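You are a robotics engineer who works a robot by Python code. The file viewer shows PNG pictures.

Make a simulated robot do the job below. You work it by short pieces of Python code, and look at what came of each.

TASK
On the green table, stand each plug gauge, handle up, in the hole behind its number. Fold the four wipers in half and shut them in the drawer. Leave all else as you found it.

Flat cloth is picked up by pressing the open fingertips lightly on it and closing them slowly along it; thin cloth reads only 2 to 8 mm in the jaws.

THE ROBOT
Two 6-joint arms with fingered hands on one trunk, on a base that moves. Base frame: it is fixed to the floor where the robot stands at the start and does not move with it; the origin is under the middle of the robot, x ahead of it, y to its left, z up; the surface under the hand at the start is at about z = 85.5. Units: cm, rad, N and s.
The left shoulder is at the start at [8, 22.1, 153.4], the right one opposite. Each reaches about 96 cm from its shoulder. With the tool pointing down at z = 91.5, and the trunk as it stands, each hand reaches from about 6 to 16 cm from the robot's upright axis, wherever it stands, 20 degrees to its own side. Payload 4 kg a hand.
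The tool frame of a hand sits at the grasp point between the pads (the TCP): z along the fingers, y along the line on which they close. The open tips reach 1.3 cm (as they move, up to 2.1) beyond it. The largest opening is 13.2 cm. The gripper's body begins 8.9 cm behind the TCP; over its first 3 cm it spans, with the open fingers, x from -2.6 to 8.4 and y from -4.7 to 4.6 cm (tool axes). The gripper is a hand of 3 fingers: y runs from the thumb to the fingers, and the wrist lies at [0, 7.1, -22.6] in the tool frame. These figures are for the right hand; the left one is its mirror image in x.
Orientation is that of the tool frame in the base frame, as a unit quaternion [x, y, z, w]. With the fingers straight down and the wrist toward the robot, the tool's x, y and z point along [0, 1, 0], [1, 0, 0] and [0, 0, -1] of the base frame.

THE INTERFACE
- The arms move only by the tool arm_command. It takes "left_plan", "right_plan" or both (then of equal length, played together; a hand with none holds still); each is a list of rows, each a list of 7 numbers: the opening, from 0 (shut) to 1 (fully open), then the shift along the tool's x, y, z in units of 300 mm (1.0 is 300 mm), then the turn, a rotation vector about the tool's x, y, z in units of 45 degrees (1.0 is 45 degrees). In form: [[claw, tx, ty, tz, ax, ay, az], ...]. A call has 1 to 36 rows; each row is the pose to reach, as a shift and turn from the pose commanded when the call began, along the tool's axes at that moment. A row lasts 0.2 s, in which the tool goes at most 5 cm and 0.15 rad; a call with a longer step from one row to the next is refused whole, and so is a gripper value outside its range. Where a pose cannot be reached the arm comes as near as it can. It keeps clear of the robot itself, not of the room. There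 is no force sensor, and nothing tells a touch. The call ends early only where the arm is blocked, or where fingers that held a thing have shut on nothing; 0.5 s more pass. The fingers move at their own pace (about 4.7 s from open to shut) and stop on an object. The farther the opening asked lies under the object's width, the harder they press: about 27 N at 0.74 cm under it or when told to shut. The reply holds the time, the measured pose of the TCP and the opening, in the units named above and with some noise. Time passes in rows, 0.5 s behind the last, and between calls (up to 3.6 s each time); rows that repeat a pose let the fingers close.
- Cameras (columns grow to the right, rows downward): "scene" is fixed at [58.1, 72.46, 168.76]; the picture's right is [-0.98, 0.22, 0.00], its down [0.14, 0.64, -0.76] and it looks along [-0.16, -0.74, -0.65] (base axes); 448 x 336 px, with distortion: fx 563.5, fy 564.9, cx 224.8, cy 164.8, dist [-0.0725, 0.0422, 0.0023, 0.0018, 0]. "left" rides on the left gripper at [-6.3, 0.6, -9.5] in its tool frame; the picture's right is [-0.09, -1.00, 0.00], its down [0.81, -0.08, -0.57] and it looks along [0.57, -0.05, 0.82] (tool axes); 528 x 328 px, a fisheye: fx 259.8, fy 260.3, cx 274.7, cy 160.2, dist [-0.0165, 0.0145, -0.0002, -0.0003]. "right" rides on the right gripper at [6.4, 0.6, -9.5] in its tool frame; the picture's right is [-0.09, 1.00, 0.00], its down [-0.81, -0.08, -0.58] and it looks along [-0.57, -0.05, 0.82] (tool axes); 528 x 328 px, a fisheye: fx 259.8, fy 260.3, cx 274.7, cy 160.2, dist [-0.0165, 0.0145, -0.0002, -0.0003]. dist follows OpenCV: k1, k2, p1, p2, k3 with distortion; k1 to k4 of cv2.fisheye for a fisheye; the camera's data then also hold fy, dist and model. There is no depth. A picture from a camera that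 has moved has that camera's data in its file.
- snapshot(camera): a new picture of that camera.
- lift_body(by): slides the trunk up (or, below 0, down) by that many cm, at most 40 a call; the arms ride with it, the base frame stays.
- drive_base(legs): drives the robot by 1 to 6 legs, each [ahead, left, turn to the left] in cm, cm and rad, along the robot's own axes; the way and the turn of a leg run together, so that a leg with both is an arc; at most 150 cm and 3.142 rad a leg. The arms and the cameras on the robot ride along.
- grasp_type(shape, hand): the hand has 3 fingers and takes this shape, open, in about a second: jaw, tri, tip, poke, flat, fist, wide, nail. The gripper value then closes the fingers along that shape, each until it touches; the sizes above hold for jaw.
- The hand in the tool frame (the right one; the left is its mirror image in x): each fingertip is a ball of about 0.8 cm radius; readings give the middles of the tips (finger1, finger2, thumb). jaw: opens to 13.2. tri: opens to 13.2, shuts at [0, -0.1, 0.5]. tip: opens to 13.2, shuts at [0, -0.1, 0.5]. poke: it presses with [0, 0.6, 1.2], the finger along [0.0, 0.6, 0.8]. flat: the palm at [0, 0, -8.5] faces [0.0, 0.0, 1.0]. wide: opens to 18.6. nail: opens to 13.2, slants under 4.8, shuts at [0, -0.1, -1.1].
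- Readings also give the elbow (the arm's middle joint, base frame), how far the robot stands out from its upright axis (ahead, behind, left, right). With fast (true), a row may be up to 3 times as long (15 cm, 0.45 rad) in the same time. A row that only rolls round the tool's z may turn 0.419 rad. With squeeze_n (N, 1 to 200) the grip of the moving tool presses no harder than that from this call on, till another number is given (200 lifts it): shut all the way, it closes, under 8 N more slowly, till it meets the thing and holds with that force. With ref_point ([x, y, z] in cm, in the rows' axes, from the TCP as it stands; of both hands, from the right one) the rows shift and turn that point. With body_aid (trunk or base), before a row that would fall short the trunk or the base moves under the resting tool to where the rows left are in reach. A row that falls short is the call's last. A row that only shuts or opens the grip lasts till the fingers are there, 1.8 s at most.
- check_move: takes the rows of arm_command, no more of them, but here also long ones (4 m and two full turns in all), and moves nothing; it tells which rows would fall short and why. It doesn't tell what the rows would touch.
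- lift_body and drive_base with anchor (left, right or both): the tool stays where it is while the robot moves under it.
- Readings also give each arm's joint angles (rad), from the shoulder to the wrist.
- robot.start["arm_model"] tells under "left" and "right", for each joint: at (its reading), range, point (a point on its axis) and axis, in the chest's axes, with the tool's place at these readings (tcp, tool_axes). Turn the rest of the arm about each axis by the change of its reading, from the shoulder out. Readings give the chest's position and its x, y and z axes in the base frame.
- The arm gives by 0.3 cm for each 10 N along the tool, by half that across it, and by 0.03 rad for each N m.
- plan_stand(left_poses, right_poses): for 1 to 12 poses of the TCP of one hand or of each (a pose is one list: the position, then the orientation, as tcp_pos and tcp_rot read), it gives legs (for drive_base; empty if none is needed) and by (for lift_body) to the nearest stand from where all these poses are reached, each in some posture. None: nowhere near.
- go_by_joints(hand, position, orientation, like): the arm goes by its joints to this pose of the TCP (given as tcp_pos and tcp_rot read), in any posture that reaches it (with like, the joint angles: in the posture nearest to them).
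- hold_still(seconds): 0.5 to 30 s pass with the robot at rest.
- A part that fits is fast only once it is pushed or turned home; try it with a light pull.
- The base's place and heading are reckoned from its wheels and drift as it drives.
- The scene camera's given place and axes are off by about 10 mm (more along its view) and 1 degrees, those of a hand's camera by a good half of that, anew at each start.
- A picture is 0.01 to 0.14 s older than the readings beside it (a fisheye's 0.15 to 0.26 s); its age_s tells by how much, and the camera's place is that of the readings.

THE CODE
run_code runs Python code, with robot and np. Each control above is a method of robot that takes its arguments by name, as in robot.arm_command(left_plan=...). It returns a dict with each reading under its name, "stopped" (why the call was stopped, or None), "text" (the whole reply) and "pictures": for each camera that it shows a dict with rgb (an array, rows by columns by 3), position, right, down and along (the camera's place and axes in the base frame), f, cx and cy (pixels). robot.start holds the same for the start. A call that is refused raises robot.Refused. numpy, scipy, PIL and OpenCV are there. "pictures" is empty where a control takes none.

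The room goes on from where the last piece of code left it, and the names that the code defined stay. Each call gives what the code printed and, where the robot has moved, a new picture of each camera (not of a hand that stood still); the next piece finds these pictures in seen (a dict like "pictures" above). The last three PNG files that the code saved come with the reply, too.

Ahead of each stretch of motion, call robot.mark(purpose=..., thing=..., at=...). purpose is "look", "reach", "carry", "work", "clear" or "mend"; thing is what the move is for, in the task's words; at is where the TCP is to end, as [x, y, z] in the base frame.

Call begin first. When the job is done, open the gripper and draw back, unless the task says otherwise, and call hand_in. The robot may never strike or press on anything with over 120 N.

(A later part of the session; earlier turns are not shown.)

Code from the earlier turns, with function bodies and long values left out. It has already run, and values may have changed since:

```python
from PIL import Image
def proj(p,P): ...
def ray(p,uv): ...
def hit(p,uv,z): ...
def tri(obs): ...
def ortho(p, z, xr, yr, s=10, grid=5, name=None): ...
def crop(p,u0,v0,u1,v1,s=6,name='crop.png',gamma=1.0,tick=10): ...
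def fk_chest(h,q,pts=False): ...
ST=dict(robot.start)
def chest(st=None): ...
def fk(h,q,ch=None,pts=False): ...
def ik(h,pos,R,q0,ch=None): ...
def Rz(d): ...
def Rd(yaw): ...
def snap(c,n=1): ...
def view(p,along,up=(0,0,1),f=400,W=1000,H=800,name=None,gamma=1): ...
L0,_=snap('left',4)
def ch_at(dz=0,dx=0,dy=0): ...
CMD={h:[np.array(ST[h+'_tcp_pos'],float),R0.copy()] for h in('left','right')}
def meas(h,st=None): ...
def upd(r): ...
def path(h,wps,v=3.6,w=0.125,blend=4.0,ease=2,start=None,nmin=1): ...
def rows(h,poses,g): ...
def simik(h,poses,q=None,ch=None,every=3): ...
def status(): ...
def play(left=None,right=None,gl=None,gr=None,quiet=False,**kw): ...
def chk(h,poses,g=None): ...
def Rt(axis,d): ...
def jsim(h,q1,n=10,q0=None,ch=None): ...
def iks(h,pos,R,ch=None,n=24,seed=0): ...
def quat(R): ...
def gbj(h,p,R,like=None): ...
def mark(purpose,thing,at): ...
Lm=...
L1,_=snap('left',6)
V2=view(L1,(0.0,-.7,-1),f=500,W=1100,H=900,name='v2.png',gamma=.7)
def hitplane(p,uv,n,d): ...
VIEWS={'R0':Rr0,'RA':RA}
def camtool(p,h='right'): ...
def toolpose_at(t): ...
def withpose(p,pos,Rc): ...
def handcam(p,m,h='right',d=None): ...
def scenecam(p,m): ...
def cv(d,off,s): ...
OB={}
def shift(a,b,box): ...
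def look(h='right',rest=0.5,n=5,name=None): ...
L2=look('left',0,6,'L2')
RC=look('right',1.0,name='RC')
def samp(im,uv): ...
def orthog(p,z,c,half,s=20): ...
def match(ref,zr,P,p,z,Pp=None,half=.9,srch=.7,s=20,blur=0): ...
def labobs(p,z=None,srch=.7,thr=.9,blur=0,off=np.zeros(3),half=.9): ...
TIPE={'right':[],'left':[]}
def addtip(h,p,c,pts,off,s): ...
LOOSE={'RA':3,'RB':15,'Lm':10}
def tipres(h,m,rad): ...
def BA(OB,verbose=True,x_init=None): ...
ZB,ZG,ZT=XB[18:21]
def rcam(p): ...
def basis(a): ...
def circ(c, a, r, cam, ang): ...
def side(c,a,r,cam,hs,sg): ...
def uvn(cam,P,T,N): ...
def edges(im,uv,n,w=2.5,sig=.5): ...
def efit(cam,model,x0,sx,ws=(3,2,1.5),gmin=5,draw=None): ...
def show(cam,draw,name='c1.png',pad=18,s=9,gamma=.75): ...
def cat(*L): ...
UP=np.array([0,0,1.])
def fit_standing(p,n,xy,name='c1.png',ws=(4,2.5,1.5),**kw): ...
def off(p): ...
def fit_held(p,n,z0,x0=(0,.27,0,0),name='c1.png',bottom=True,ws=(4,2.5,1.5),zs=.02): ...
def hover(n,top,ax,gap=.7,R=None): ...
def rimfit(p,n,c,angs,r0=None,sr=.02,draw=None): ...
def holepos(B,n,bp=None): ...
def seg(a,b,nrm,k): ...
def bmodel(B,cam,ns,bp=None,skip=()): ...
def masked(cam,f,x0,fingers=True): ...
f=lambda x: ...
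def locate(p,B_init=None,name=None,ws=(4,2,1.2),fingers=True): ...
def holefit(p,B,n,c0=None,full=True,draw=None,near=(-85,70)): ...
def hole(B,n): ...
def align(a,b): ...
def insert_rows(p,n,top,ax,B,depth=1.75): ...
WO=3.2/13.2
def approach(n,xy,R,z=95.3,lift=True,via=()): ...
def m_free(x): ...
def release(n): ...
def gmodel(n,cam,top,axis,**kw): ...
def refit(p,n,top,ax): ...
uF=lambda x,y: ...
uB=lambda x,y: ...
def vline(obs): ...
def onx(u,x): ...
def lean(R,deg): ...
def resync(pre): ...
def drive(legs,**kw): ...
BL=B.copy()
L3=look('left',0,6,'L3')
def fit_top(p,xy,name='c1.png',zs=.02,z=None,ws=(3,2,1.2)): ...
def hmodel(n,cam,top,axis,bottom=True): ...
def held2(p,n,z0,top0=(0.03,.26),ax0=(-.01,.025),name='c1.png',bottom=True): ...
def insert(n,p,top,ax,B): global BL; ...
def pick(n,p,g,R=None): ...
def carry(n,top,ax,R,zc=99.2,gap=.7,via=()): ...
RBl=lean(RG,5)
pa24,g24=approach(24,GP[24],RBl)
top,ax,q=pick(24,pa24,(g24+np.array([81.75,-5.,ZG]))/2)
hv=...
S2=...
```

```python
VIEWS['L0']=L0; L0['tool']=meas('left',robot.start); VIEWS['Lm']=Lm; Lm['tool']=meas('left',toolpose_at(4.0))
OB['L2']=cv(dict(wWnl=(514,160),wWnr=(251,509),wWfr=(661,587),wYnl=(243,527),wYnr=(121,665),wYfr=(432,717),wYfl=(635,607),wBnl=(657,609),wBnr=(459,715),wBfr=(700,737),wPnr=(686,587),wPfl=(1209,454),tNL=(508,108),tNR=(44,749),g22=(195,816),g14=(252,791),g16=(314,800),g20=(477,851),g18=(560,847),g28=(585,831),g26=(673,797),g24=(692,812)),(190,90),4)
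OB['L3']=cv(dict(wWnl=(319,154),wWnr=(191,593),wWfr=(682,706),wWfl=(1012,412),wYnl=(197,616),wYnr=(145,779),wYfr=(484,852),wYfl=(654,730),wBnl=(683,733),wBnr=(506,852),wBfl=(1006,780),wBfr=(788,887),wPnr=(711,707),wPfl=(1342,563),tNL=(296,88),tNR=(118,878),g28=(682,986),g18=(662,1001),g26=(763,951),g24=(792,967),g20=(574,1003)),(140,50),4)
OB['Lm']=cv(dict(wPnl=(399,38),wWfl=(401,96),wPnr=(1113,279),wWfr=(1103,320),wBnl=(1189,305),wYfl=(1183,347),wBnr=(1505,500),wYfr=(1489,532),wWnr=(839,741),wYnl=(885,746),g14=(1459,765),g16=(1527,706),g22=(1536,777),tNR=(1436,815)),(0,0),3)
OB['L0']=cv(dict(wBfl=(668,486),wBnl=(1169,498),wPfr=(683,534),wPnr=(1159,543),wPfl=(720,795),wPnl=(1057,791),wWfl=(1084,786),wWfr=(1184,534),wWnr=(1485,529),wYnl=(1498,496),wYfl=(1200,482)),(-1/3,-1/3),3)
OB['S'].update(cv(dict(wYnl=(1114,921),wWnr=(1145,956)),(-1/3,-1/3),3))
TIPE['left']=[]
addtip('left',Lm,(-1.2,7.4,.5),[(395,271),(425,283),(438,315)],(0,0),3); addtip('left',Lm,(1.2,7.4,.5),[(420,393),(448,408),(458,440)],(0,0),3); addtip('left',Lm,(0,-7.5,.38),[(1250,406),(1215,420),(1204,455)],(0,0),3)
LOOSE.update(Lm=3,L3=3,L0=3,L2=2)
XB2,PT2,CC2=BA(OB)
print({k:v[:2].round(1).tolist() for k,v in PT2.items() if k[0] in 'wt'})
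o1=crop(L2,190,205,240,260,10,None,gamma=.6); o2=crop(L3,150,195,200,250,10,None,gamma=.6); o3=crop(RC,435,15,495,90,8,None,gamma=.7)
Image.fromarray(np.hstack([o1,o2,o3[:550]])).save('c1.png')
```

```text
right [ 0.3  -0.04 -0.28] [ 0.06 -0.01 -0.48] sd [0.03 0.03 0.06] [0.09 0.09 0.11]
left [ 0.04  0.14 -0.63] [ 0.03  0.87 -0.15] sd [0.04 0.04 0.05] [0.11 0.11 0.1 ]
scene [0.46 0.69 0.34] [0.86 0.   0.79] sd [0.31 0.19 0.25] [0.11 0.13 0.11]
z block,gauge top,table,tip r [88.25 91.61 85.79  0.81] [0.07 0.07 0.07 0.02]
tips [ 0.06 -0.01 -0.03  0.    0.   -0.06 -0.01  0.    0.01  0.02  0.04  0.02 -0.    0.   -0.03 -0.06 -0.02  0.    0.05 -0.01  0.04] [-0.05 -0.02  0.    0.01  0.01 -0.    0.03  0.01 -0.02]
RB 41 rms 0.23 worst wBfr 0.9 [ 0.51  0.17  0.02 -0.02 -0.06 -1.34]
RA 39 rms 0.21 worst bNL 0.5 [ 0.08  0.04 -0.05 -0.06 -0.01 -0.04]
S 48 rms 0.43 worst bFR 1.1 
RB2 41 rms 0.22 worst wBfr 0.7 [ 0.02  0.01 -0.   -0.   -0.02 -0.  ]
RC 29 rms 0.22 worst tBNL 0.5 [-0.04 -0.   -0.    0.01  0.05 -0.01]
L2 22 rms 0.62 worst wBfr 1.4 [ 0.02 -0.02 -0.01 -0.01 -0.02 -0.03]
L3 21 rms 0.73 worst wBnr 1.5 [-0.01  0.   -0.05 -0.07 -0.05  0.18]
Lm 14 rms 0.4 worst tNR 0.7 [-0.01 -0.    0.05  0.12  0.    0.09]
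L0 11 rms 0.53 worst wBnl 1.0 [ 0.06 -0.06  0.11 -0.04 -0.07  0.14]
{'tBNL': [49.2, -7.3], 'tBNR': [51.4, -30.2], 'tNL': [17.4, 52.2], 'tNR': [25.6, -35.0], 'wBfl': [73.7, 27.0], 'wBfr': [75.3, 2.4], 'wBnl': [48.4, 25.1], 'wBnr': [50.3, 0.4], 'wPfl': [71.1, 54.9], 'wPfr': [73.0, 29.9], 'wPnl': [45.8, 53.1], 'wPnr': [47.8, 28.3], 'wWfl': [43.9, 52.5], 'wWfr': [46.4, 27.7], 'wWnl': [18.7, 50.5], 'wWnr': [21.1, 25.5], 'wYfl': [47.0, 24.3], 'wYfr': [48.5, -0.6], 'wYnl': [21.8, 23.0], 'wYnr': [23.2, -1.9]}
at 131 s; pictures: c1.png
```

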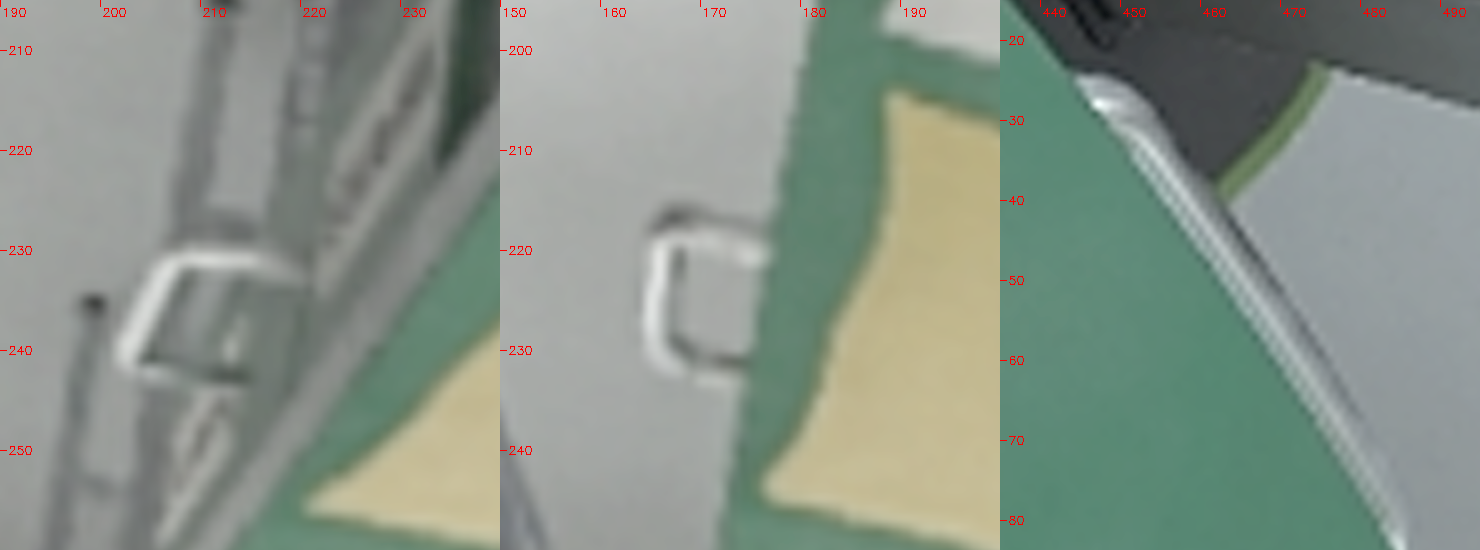

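```python
ML=XB2[6:12].copy(); MS=XB2[12:18].copy(); WP={k:v for k,v in PT2.items() if k[0]=='w'}
def lcam(p): return handcam(p,ML,'left')
def scam(p): return scenecam(p,MS)
def hcam(h,p): return rcam(p) if h=='right' else lcam(p)
c2,c3,cC=CC2['L2'],CC2['L3'],CC2['RC']
tn,tr_=PT2['tNL'],PT2['tNR']; eY=(tn-tr_)/np.linalg.norm(tn-tr_); eX=np.array([eY[1],-eY[0],0]); print('table axes',eX,np.degrees(np.arctan2(eX[1],eX[0])),'front d',tn@eX,'ends',tn@eY,tr_@eY)
def T2(P): P=np.asarray(P); return np.stack([P@eX,P@eY,P[...,2]],-1).round(2)
a,e=tri([(c2,(207.5,231.3)),(c3,(166.2,218))]); print('handle left corner',a,T2(a),e)
b,e=tri([(c2,(202.6,241.3)),(c3,(165.8,230.6)),(cC,(450,27.5))]); print('handle right corner',b,T2(b),e)
for z in(75,76,77): print(z,T2(hit(cC,[(460,40),(483,77)],z)).tolist(),T2(hit(c2,[(207.5,231.3),(202.6,241.3),(220,232.3),(214.5,243)],z)).tolist())
for d in(22.5,23.,23.5,24): print(d,T2(hitplane(c2,[(238.2,187),(234.5,222),(239.8,187.5)],eX,d)).tolist())
print('top thickness',T2(hitplane(c2,[(313,109),(316.5,117)],eX,tn@eX)))
print('legs',T2(hit(c2,[(238,127.5),(253.7,140)],0)))
for z in (20,25,28): print('base',z,hit(c2,[(212,138.5),(255,92),(239,122)],z).round(1).tolist(),hit(c3,[(165,123),(194,133.5)],z).round(1).tolist())
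V=view(c2,(0.26,-1,-.45),f=2600,W=900,H=900,name='v1.png',gamma=.6)
```

```text
table axes [1.   0.09 0.  ] 5.412575298700212 front d 22.232889067468943 ends 50.36963710862136 -37.22219562796772
handle left corner [18.97 -4.49 77.99] [18.47 -6.26 77.99] [array([ 0.1, -0.5]), array([-0.2,  0.6])]
handle right corner [ 20.02 -14.56  77.88] [ 18.55 -16.39  77.88] [array([ 0.3, -0. ]), array([-0.4,  0. ]), array([-0.2,  0. ])]
75 [[17.22, -12.1, 75.0], [17.38, -4.43, 75.0]] [[19.28, -13.73, 75.0], [19.2, -24.09, 75.0], [23.27, -12.21, 75.0], [23.55, -23.14, 75.0]]
76 [[17.64, -12.8, 76.0], [17.8, -5.39, 76.0]] [[19.01, -11.38, 76.0], [18.94, -21.44, 76.0], [22.89, -9.9, 76.0], [23.16, -20.51, 76.0]]
77 [[18.06, -13.5, 77.0], [18.21, -6.34, 77.0]] [[18.75, -9.03, 77.0], [18.69, -18.79, 77.0], [22.52, -7.6, 77.0], [22.78, -17.89, 77.0]]
22.5 [[22.5, 11.22, 71.45], [22.5, 11.72, 81.93], [22.5, 13.18, 72.81]]
23.0 [[23.0, 8.93, 69.89], [23.0, 9.46, 80.8], [23.0, 10.98, 71.31]]
23.5 [[23.5, 6.65, 68.33], [23.5, 7.19, 79.68], [23.5, 8.77, 69.81]]
24 [[24.0, 4.36, 66.78], [24.0, 4.93, 78.55], [24.0, 6.56, 68.31]]
top thickness [[22.23 49.71 83.5 ]
 [22.23 50.21 85.61]]
legs [[ 27.84 -35.28  -0.  ]
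 [ 39.65 -41.34   0.  ]]
base 20 [[17.3, -27.4, 20.0], [24.5, 8.0, 20.0], [25.2, -10.8, 20.0]] [[5.3, -28.5, 20.0], [21.0, -28.5, 20.0]]
base 25 [[16.5, -22.1, 25.0], [23.4, 11.3, 25.0], [24.0, -6.4, 25.0]] [[6.0, -23.2, 25.0], [20.8, -23.1, 25.0]]
base 28 [[16.1, -18.9, 28.0], [22.7, 13.3, 28.0], [23.3, -3.7, 28.0]] [[6.4, -19.9, 28.0], [20.7, -19.9, 28.0]]
at 131 s; pictures: v1.png
```

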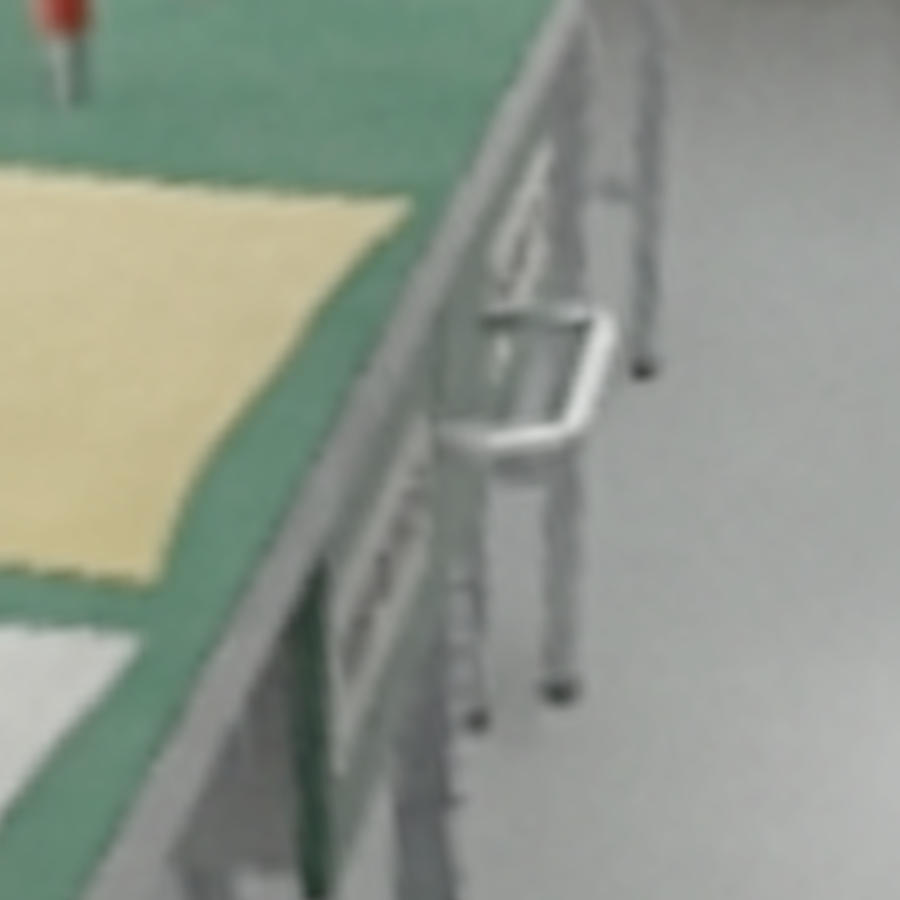

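```python
cS=scam(S2); print('cabinet foot',T2(hit(cS,(379,41),0)),'cabinet lower edge',T2(hit(cS,[(369,26),(447,97)],8)).tolist())
cm=CC2['Lm']; print(T2(hit(cm,[(219,253.5),(347,275)],0)).tolist())
u=proj(L1,hit(V2,(843,252),0)); print(T2(hit(c2,u,0)))
print('wood corner/edge',T2(hit(c2,[(256,88),(296,2)],85.3)).tolist())
TH=np.degrees(np.arctan2(eX[1],eX[0]))
def W(X,Y,z): return eX*X+eY*Y+UP*z
def Rw(yaw,pitch=0): return Rz(TH)@Rt('y',-pitch)@Rd(yaw)   # pitch>0: fingers point ahead
def stand(X,Y,dz=0,hd=0):
    R=Rz(TH+hd); return W(X,Y,153.47+dz)+R@np.array([.1,0,0]),R
WC={c:np.mean([WP['w'+c+k] for k in('nl','nr','fl','fr')],0) for c in 'YBWP'}
for c in WC: print(c,T2(WC[c]),[T2(WP['w'+c+k])[:2].tolist() for k in('nl','nr','fl','fr')])
print('open:')
for X,dz in((-36,0),(-36,-12)):
  for pitch in (50,65):
    q=[0,.3,0,.8,0,-.6,0]
    for D in(0,15,30):
        q,e=ik('right',W(19.3-D,-11.3,77.2),Rw(0,pitch),q,stand(X,10,dz)); J=fk('right',q,stand(X,10,dz),True)[2]; print(X,dz,pitch,D,q,round(e,2),T2(J[3]),T2(J[5]))
print('fold:')
for nm,(X,Y),pts in (('near',(-20,8),[(36.5,87),(36.5,102)]),('far',(-7,8),[(63.5,87),(60,102)]),('drawer',(-24,-9),[(-3,102),(-3,86),(13,75)])):
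    for x,z in pts:
        ch=stand(X,Y,-12); q,e=ik('right',W(x,Y-9,z),Rw(174),[-.3,0,0,1.6,-.3,-1.,-2.6],ch); J=fk('right',q,ch,True)[2]; print(nm,x,z,q,round(e,2),T2(J[3]),T2(J[5]))
```

```text
cabinet foot [-113.77 -194.95    0.  ] cabinet lower edge [[-108.46, -200.51, 8.0], [-110.78, -122.3, 8.0]]
[[-117.5, 18.88, 0.0], [-115.76, -94.6, 0.0]]
[-114.51  -92.45    0.  ]
wood corner/edge [[14.23, 50.98, 85.3], [14.09, 61.6, 85.3]]
Y [36.03  7.84 85.79] [[23.87, 20.89], [22.95, -4.06], [49.06, 19.72], [48.23, -5.19]]
B [62.96  7.82 85.79] [[50.59, 20.45], [50.15, -4.36], [75.95, 19.95], [75.17, -4.75]]
W [36.07 35.83 85.79] [[23.42, 48.55], [23.4, 23.44], [48.69, 48.14], [48.78, 23.18]]
P [63.1  35.76 85.79] [[50.64, 48.57], [50.27, 23.64], [76.0, 47.95], [75.5, 22.88]]
open:
-36 0 50 0 [-0.02  0.07  0.    1.01 -0.   -0.91  0.02] 0.0 [-21.92 -11.87 116.42] [  6.57 -11.3   97.12]
-36 0 50 15 [-0.04 -0.32  0.    1.39 -0.01 -0.9   0.04] 0.0 [-36.68 -12.29 116.74] [ -8.43 -11.3   97.12]
-36 0 50 30 [-0.14 -0.65  0.    1.55 -0.04 -0.73  0.17] 0.0 [-47.72 -14.82 121.23] [-23.43 -11.3   97.12]
-36 0 65 0 [-0.02  0.02  0.    0.92 -0.02 -0.51  0.04] 0.0 [-23.75 -11.89 116.14] [  1.85 -11.3   93.14]
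-36 0 65 15 [-0.05 -0.36  0.    1.27 -0.04 -0.48  0.08] 0.0 [-37.9  -12.44 117.03] [-13.15 -11.3   93.14]
-36 0 65 30 [-1.41 -0.64  0.    1.37 -0.64 -0.77  1.89] 0.0 [-31.42 -31.03 121.14] [-28.15 -11.3   93.15]
-36 -12 50 0 [-0.02 -0.07  0.    1.55 -0.   -1.31  0.02] 0.0 [-27.17 -11.97 103.86] [  6.57 -11.3   97.12]
-36 -12 50 15 [-0.04 -0.46  0.    1.87 -0.01 -1.24  0.04] 0.0 [-41.6  -12.46 106.19] [ -8.43 -11.3   97.12]
-36 -12 50 30 [-0.14 -0.84  0.    2.02 -0.03 -1.01  0.15] 0.0 [-53.41 -15.56 113.47] [-23.43 -11.3   97.12]
-36 -12 65 0 [-0.02 -0.17  0.    1.53 -0.01 -0.93  0.03] 0.0 [-30.83 -12.05 103.91] [  1.85 -11.3   93.14]
-36 -12 65 15 [-0.05 -0.54  0.    1.79 -0.03 -0.82  0.06] 0.0 [-44.45 -12.74 107.38] [-13.15 -11.3   93.14]
-36 -12 65 30 [-1.35 -0.87  0.    1.88 -0.52 -0.98  1.63] 0.0 [-34.25 -37.59 114.49] [-28.15 -11.3   93.15]
fold:
near 36.5 87 [-0.32  0.16  0.    1.64 -0.29 -1.17 -2.69] 0.0 [ -2.96 -10.91 105.19] [ 29.47  -0.26 109.56]
near 36.5 102 [-0.32  0.3   0.    1.92 -0.26 -1.57 -2.81] 0.0 [  1.47  -9.47 106.81] [ 29.47  -0.26 124.56]
far 63.5 87 [-0.24  0.56  0.    1.05 -0.27 -0.96 -2.72] 0.0 [ 23.13  -8.46 111.89] [ 56.47  -0.26 109.56]
far 60 102 [-0.26  0.53  0.    1.54 -0.23 -1.42 -2.82] 0.0 [ 22.27  -8.32 111.28] [ 52.97  -0.26 124.56]
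drawer -3 102 [-1.17 -0.39  0.    2.57 -0.73 -1.91 -2.22] 4.47 [-20.58 -40.92 105.4 ] [ -8.79 -13.02 121.73]
drawer -3 86 [-1.14 -0.64  0.    2.3  -0.66 -1.44 -1.88] 0.0 [-24.46 -48.49 109.12] [-10.03 -17.26 108.56]
drawer 13 75 [-0.55 -0.3   0.    1.77 -0.5  -0.95 -2.3 ] 0.0 [-22.72 -34.92 104.56] [  5.97 -17.26  97.56]
at 131 s; pictures: none, as the robot has not moved
```

```python
def basepose():
    c,C=chest(); return c[:2]-C[:2,0]*.15,np.degrees(np.arctan2(C[1,0],C[0,0]))
DRIFT=np.zeros(3)   # reckoned minus first frame
def goto(X,Y,hd=None):
    p,h=basepose(); hd=TH if hd is None else hd; dth=hd-h
    d=Rz(-h-dth/2)@np.r_[(W(X,Y,0)+DRIFT)[:2]-p,0]; print('leg',d[:2],dth)
    return drive([[float(d[0]),float(d[1]),float(np.radians(dth)) if abs(dth)>.4 else 0.]])
print(basepose())
mark('reach','the drawer handle',W(19.3,-11.3,77.5))
r=goto(-42,8)
pR=look('right',.5,name='Rd0'); pL=look('left',0,name='Ld0')
view(lcam(pL),(1,-.8,-.55),f=800,W=1200,H=900,name='v1.png',gamma=.7)
```

```text
(array([12.94,  0.12]), np.float64(-0.04010703910834209))
leg [-55.26   6.48] 5.452682337808554
left [-40.48  64.47 101.01] dcmd [0.11 0.08 0.  ] rot [0.08 0.03 0.01] w 13.19 q [1.787, 0.093, 0.0, 1.778, 0.77, -1.854, 2.075]
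right [ 7.32 -6.34 97.36] dcmd [ 0.07  0.03 -0.06] rot [-0.03  0.06  0.31] w 3.26 q [-0.297, -0.054, 0.0, 1.855, -0.541, -1.333, -2.18]
t 134.4 chest [-42.67, 4.09, 153.47] base [-42.5, 4.24, 0.095] out [55.0, 29.0, 71.0, 31.0]
at 135 s; pictures: scene, right, left, v1.png
```

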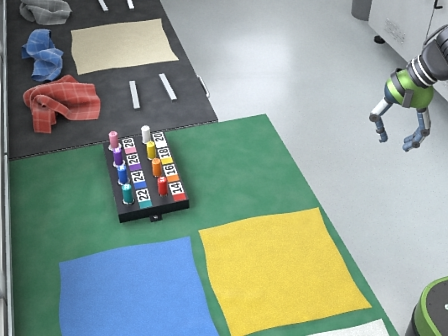

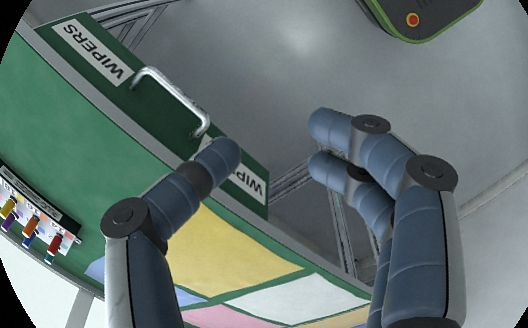

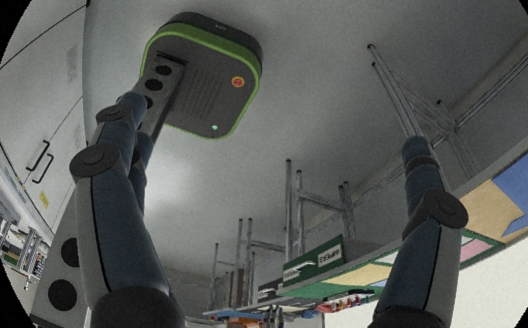

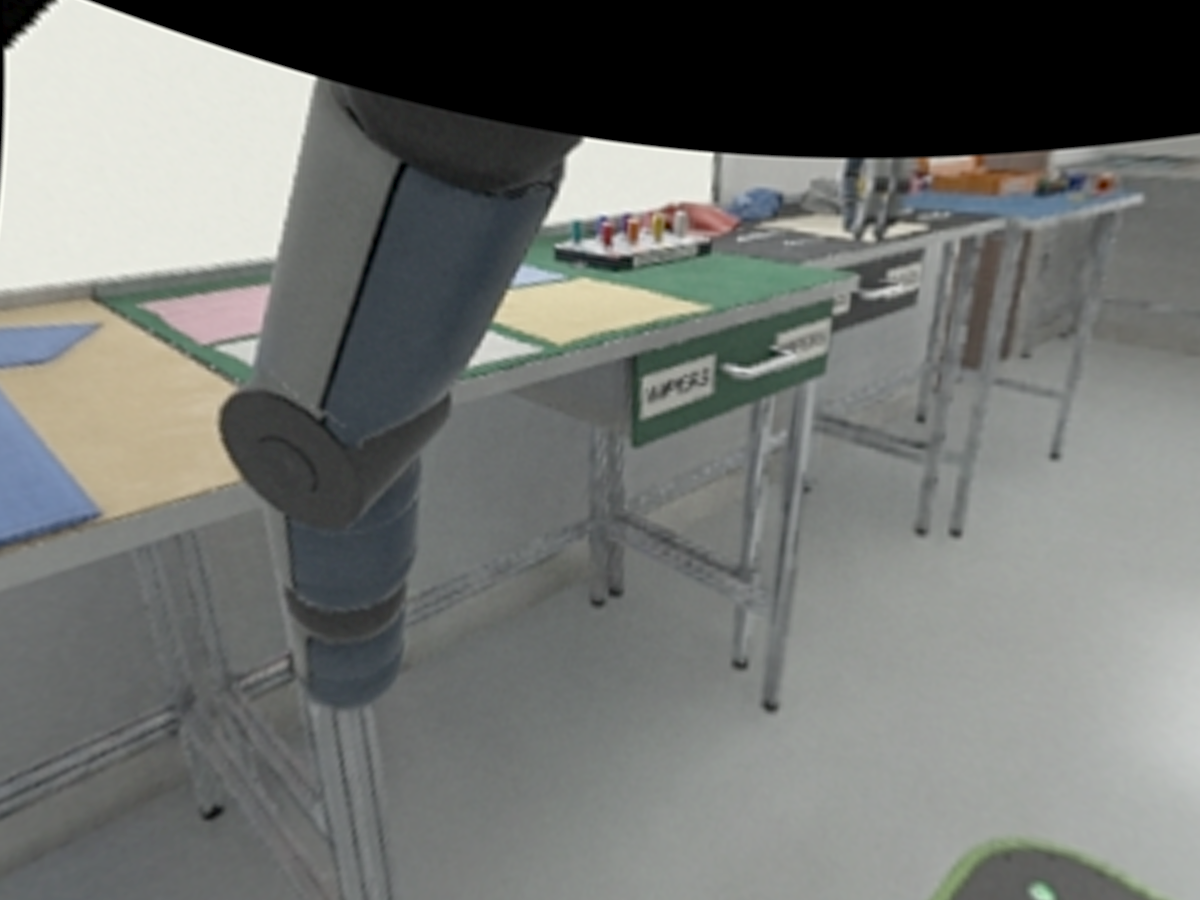

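```python
crop(pR,20,0,380,328,4,'c1.png',gamma=.7,tick=20); crop(pL,260,30,420,320,4,'c2.png',gamma=.6,tick=20)
```

```text
at 135 s; pictures: c1.png, c2.png
```

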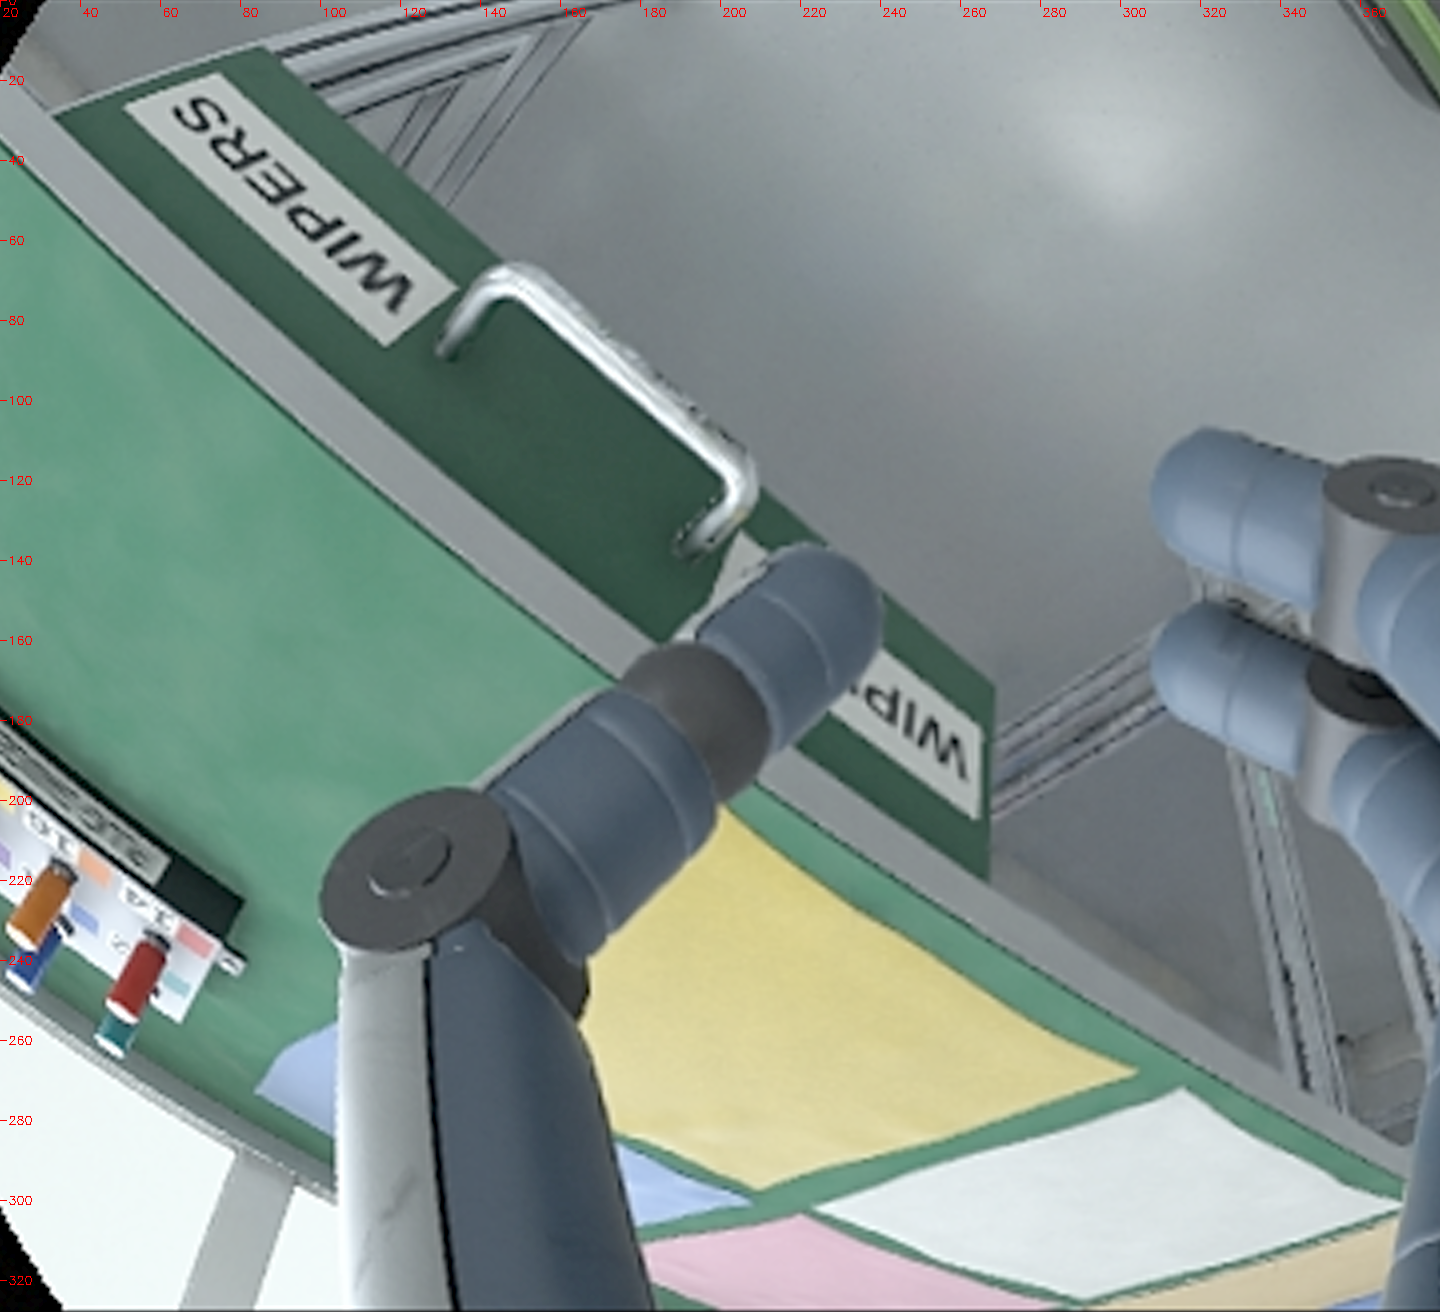

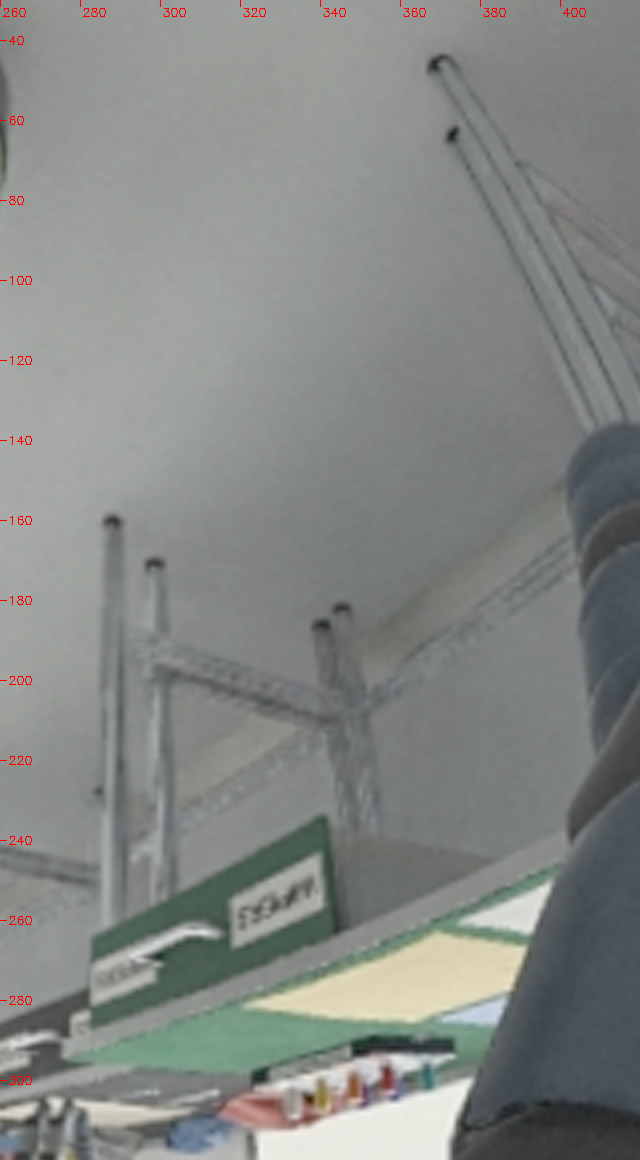

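```python
cR_=rcam(pR); cL_=lcam(pL); ZT=85.82
uR=lambda x,y:np.array([x/4+20,y/4]); uL=lambda x,y:np.array([x/4+260,y/4+30])
for k,u in dict(wYnl=uR(1141,1072),wWnr=uR(1184,1089),wYfl=uR(762,1190),tBNL=uR(244,903)).items(): print(k,(hit(cR_,u,ZT)-PT2[k]).round(2))
print('front edge',T2(hit(cR_,[uR(200,330),uR(500,590),uR(1100,1020)],ZT)).tolist())
for nm,a,b in (('front bottom-left',uR(994,686),uL(326,813)),('front bottom-right',uR(261,45),uL(93,939)),('post L',uR(692,545),uL(219,934)),('post R',uR(449,350),uL(158,966))):
    X,e=tri([(cR_,a),(cL_,b)]); print(nm,T2(X),e)
for z in(77.4,77.9): print('bar',z,T2(hit(cR_,[uR(560,305),uR(630,365),uR(700,430),uR(449,350),uR(692,545)],z)).tolist())
print('front top',T2(hitplane(cR_,[uR(52,118),uR(990,880),uR(261,45),uR(994,686)],eX,22.5)).tolist())
print('legs',T2(hit(cL_,[uL(440,64),uL(455,135),uL(112,521)],0)).tolist())
print('case bottom edge',T2(hitplane(cL_,[uL(335,832),uL(490,861)],eY,9.5)).tolist())
RHd=Rw(0,60); pg=W(18.5,-11.3,77.9)+RHd[:,2]*.9; pp=pg-RHd[:,2]*6.5
cp,cR=CMD['right']
RP=path('right',[(W(3,-9,93),Rw(75,15)),(W(5,-11,86.5),Rw(12,52)),(pp,RHd)],v=3,w=.14,blend=6); print(len(RP)); simik('right',RP); print(robot.check_move(right_plan=rows('right',RP,WO))['text'])
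```

```text
wYnl [ 0.38 -0.12  0.03]
wWnr [0.47 0.03 0.03]
wYfl [ 0.18 -0.05  0.03]
tBNL [0.54 0.33 0.03]
front edge [[22.18, -22.02, 85.82], [22.28, -10.57, 85.82], [22.79, 16.06, 85.82]]
front bottom-left [23.47 10.15 70.8 ] [array([-0.3,  0.8]), array([-0.3, -0.2])]
front bottom-right [ 23.06 -32.3   71.38] [array([-0.1,  0.2]), array([-0.1, -0. ])]
post L [22.5  -5.89 78.11] [array([-0.,  0.]), array([-0., -0.])]
post R [ 22.22 -16.56  78.88] [array([ 0.2, -0.4]), array([0.1, 0.1])]
bar 77.4 [[19.21, -14.61, 77.4], [19.17, -11.55, 77.4], [19.27, -8.37, 77.4], [23.38, -16.77, 77.4], [23.02, -5.73, 77.4]]
bar 77.9 [[18.92, -14.57, 77.9], [18.87, -11.56, 77.9], [18.97, -8.43, 77.9], [23.01, -16.7, 77.9], [22.65, -5.84, 77.9]]
front top [[22.5, -31.71, 83.39], [22.5, 9.37, 82.92], [22.5, -31.8, 72.27], [22.5, 9.2, 72.16]]
legs [[20.54, 53.52, 0.0], [28.38, 47.17, 0.0], [28.47, -36.04, 0.0]]
case bottom edge [[25.12, 9.5, 72.29], [47.76, 9.5, 72.11]]
24
0 [ 7.2 -6.4 97.3] [-0.29 -0.04  0.    1.83 -0.55 -1.34 -2.15] err 0.0 elb [-31. -16. 116.] wr [  0.  -3. 120.]
3 [ 6.1 -7.1 95.9] [-0.32 -0.06  0.    1.81 -0.67 -1.47 -1.77] err 0.0 elb [-32. -17. 116.] wr [ -1.  -3. 118.]
6 [ 5.  -7.9 94.5] [-0.33 -0.07  0.    1.77 -0.71 -1.65 -1.38] err 0.0 elb [-32. -17. 116.] wr [ -1.  -2. 117.]
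9 [ 4.2 -8.7 92.9] [-0.33 -0.06  0.    1.71 -0.66 -1.81 -0.99] err 0.0 elb [-32. -16. 116.] wr [ -1.  -2. 115.]
12 [ 4.5 -9.3 90.9] [-0.25 -0.14  0.    1.74 -0.47 -1.69 -0.64] err 0.0 elb [-35. -18. 116.] wr [ -2.  -6. 113.]
15 [ 5.2 -9.8 88.8] [-0.19 -0.21  0.    1.72 -0.31 -1.48 -0.3 ] err 0.0 elb [-37. -18. 116.] wr [ -5.  -9. 110.]
18 [  6.6 -10.3  86.5] [-0.16 -0.24  0.    1.62 -0.19 -1.21  0.03] err 0.0 elb [-38. -18. 116.] wr [ -7. -10. 106.]
21 [ 12.3 -10.1  82.3] [-0.1  -0.09  0.    1.3  -0.08 -0.91  0.1 ] err 0.0 elb [-33. -17. 116.] wr [ -3. -11. 100.]
23 [ 14.7 -10.   80.7] [-0.08 -0.01  0.    1.15 -0.04 -0.79  0.1 ] err 0.0 elb [-30. -17. 116.] wr [ -1. -11.  98.]
every row is in reach
right fingertips at the last pose, as now bent (base frame): [[16.1, -8.5, 82.5], [16.4, -10.9, 82.5], [13.8, -9.9, 78.4]]
at 135 s; pictures: scene
```

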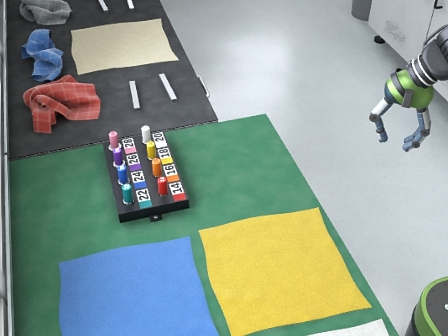

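```python
play(right=RP,gr=3.6/13.2)
pR2=look('right',.5,name='Rd1'); crop(pR2,100,0,460,260,4,'c1.png',gamma=.7,tick=20)
```

```text
left [-40.68  64.49 101.01] dcmd [-0.09  0.1   0.  ] rot [ 0.18 -0.03  0.02] w 13.19 q [1.787, 0.093, 0.0, 1.778, 0.77, -1.854, 2.075]
right [14.56 -9.88 80.74] dcmd [-0.1   0.08  0.04] rot [ 0.13 -0.06  0.37] w 3.73 q [-0.086, -0.031, 0.0, 1.171, -0.033, -0.789, 0.098]
t 140.5 chest [-42.95, 4.1, 153.47] base [-42.53, 4.25, 0.095] out [59.0, 29.0, 71.0, 30.0]
at 141 s; pictures: scene, right, c1.png
```

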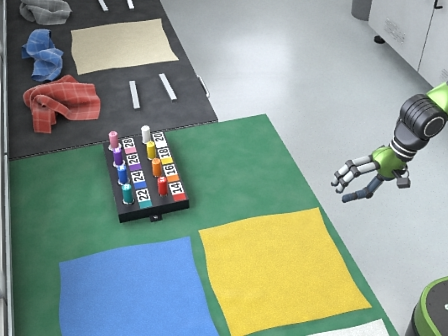

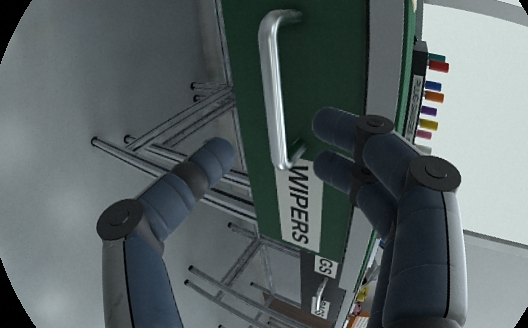

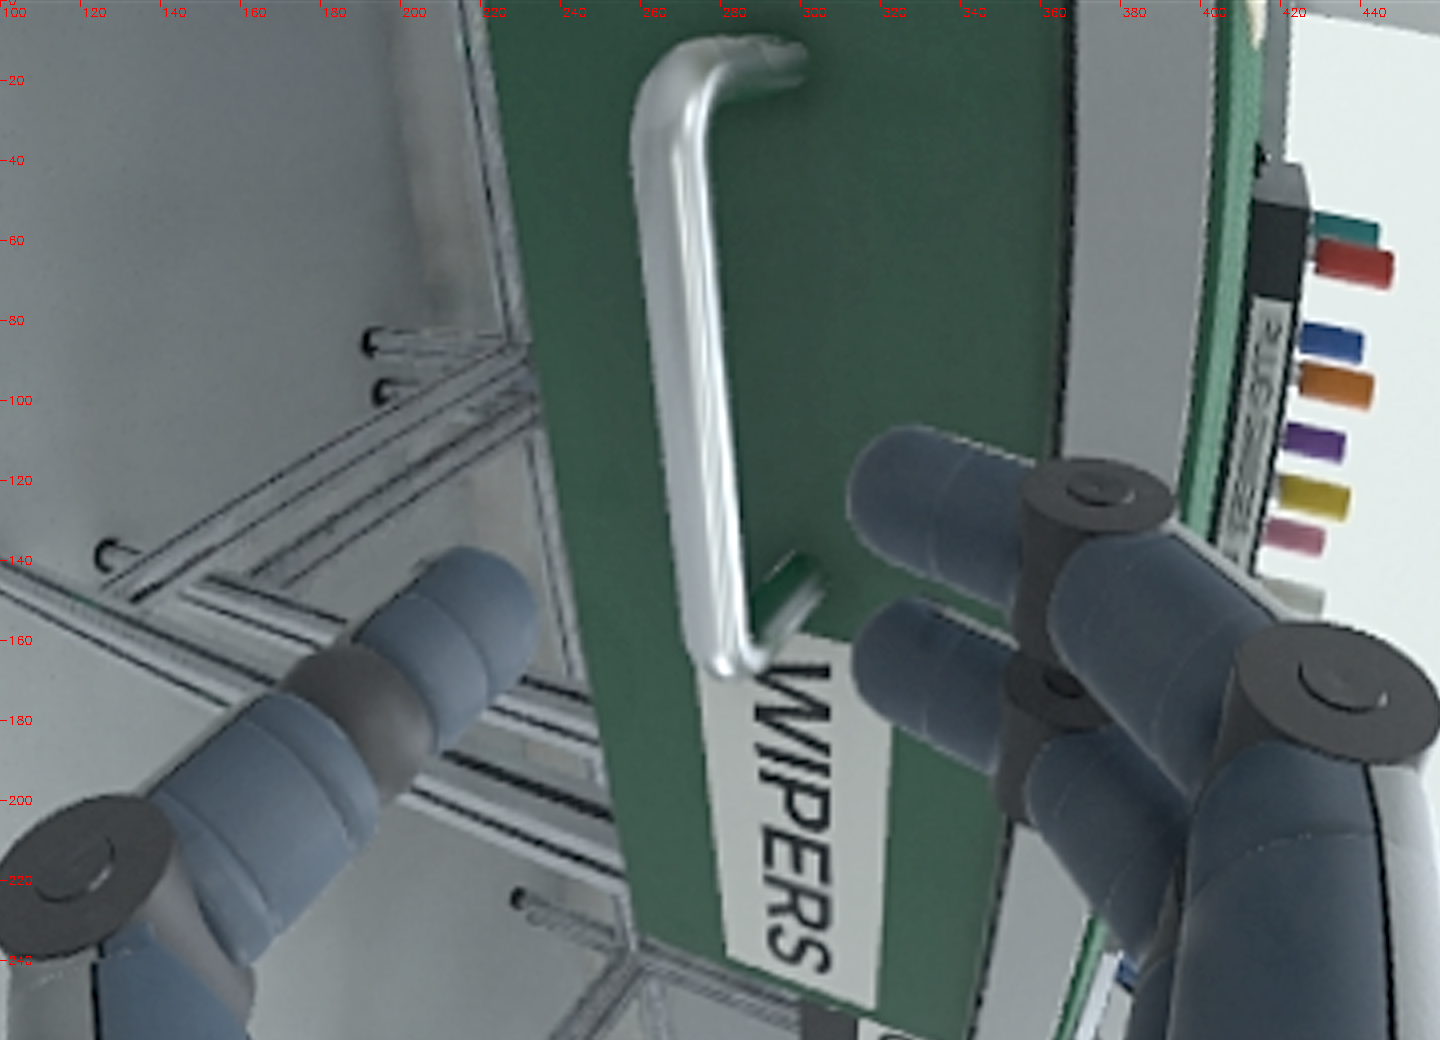

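```python
c2_=rcam(pR2); u2=lambda x,y:np.array([x/4+100,y/4])
for nm,a,b in (('label tr',uR(127,104),u2(875,1008)),('label br',uR(220,74),u2(728,955)),('postL',uR(692,545),u2(795,62)),('postR',uR(449,350),u2(812,570))):
    X,e=tri([(cR_,a),(c2_,b)]); print(nm,T2(X),e)
def barfit(obs):
    # line along eY: unknown X,z ; rays must meet it
    A=[];b=[]
    for c,u in obs:
        r=ray(c,u)[0]; n=np.cross(r,eY); n/=np.linalg.norm(n); A.append([n@eX,n[2]]); b.append(n@c['position'])
    return np.linalg.lstsq(np.array(A),np.array(b),rcond=None)[0]
bx,bz=barfit([(cR_,uR(560,305)),(cR_,uR(630,365)),(cR_,uR(700,430)),(c2_,u2(675,200)),(c2_,u2(692,400)),(c2_,u2(713,600))]); print('bar',bx,bz)
print('dia',np.linalg.norm(np.diff(hitplane(c2_,[u2(656,400),u2(728,400)],RHd[:,2],W(bx,0,bz)@RHd[:,2]),axis=0)))
```

```text
label tr [ 22.97 -31.57  79.76] [array([ 0.1, -0.3]), array([ 0.2, -0.3])]
label br [ 23.   -31.57  74.63] [array([ 0.3, -0.9]), array([ 0.7, -0.8])]
postL [22.63 -5.81 77.97] [array([0.2, 0.3]), array([-0.3,  0.6])]
postR [ 23.27 -16.74  77.56] [array([0. , 0.1]), array([-0.1,  0.1])]
bar 19.20954818222434 77.413837576176
dia 1.2086580263126128
at 141 s; pictures: none, as the robot has not moved
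```

```python
pg=W(bx,-11.25,bz)+RHd[:,2]*.9-off(pR2)
RP=path('right',[(pg,RHd)],v=1.6,ease=1.5)
play(right=RP+[RP[-1]],gr=[3.6/13.2]*len(RP)+[0],squeeze_n=25,quiet=True); print('w',ST['right_width'],ST['right_fingertips'])
pc=look('right',0); crop(pc,160,40,400,240,3,'c2.png',gamma=.7,tick=20)
mark('work','the drawer',pg-eX*22)
r=play(right=path('right',[(pg-eX*22,RHd)],v=1.8,ease=3))
pR3=look('right',.5,name='Rd2'); pL3=look('left',0,name='Ld2'); S3,_=snap('scene',4); print(ST['right_fingertips'])
crop(S3,240,120,448,336,4,'c1.png',tick=20)
```

```text
w 0.0 [[1.15, 0.25, 0.34], [-1.19, 0.18, 0.28], [0.05, -0.39, 0.21]]
left [-40.66  64.5  101.01] dcmd [-0.07  0.11  0.  ] rot [ 0.18 -0.03  0.02] w 13.19 q [1.787, 0.093, 0.0, 1.778, 0.77, -1.854, 2.075]
right [ -0.77 -11.36  76.76] dcmd [ 0.11  0.1  -0.13] rot [ 0.1  -0.17  0.26] w 0.0 q [-0.161, -0.344, 0.0, 1.304, -0.087, -0.613, 0.216]
t 148.6 chest [-42.91, 4.11, 153.47] base [-42.53, 4.25, 0.095] out [42.0, 29.0, 71.0, 30.0]
[[1.21, 0.06, 0.27], [-1.19, 0.18, 0.28], [-0.04, -0.32, 0.1]]
at 149 s; pictures: scene, right, c2.png, c1.png
```

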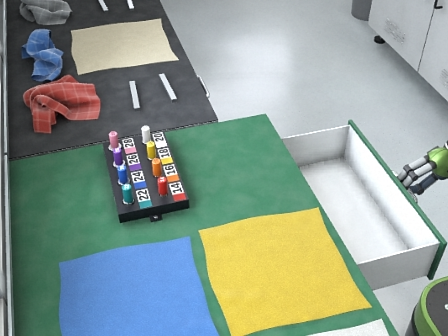

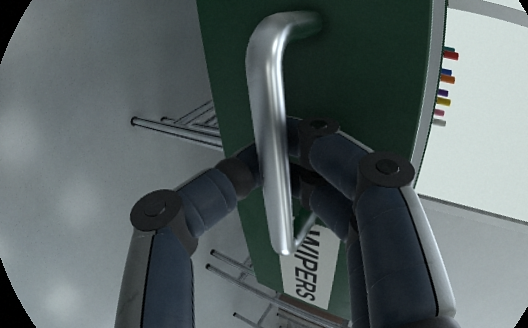

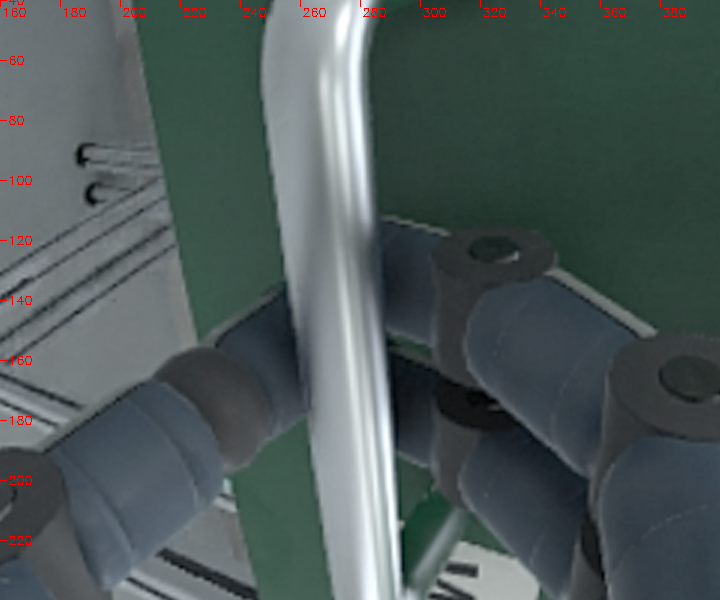

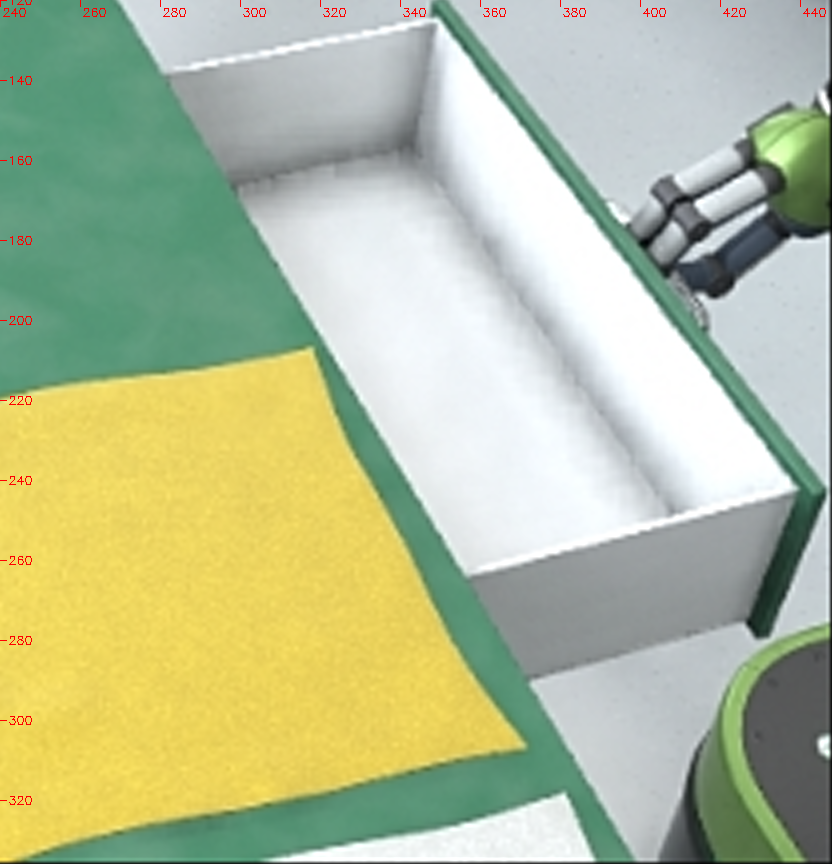

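```python
D=22.
for step in (2.7,2.7,2.6):
    cp,cR=CMD['right']; mark('work','the drawer',pg-eX*30)
    r=play(right=[(cp-eX*step*k/3,cR) for k in(1,2,3)],quiet=True); D+=step
    lag=(meas('right')[0]-CMD['right'][0])@eX; print(D,'lag',lag.round(2),ST['right_width'],ST['right_fingertips'])
    if r['stopped'] or lag>.4 or ST['right_width']>.3: break
upd(robot.hold_still(seconds=.5)); S3,_=snap('scene',5); pL3=look('left',0,name='Ld2'); status()
crop(S3,240,100,448,336,4,'c1.png',tick=20); crop(pL3,220,190,400,310,6,'c2.png',gamma=.7,tick=20)
```

```text
24.7 lag 0.09 0.0 [[1.18, 0.0, 0.28], [-1.23, 0.02, 0.34], [-0.04, -0.32, 0.1]]
27.4 lag -0.01 0.0 [[1.18, 0.0, 0.28], [-1.23, 0.02, 0.34], [-0.04, -0.32, 0.1]]
30.0 lag 0.05 0.0 [[1.18, 0.0, 0.28], [-1.23, 0.02, 0.34], [-0.04, -0.32, 0.1]]
left [-40.69  64.49 101.02] dcmd [-0.1   0.1   0.01] rot [ 0.18 -0.03  0.02] w 13.19 q [1.787, 0.093, 0.0, 1.778, 0.77, -1.854, 2.075]
right [ -8.8  -12.21  76.76] dcmd [ 0.04  0.01 -0.13] rot [ 0.13 -0.06  0.37] w 0.0 q [-0.295, -0.51, 0.0, 1.388, -0.185, -0.546, 0.431]
t 153.0 chest [-42.97, 4.1, 153.47] base [-42.52, 4.25, 0.095] out [34.0, 29.0, 71.0, 33.0]
at 153 s; pictures: scene, right, c1.png, c2.png
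```

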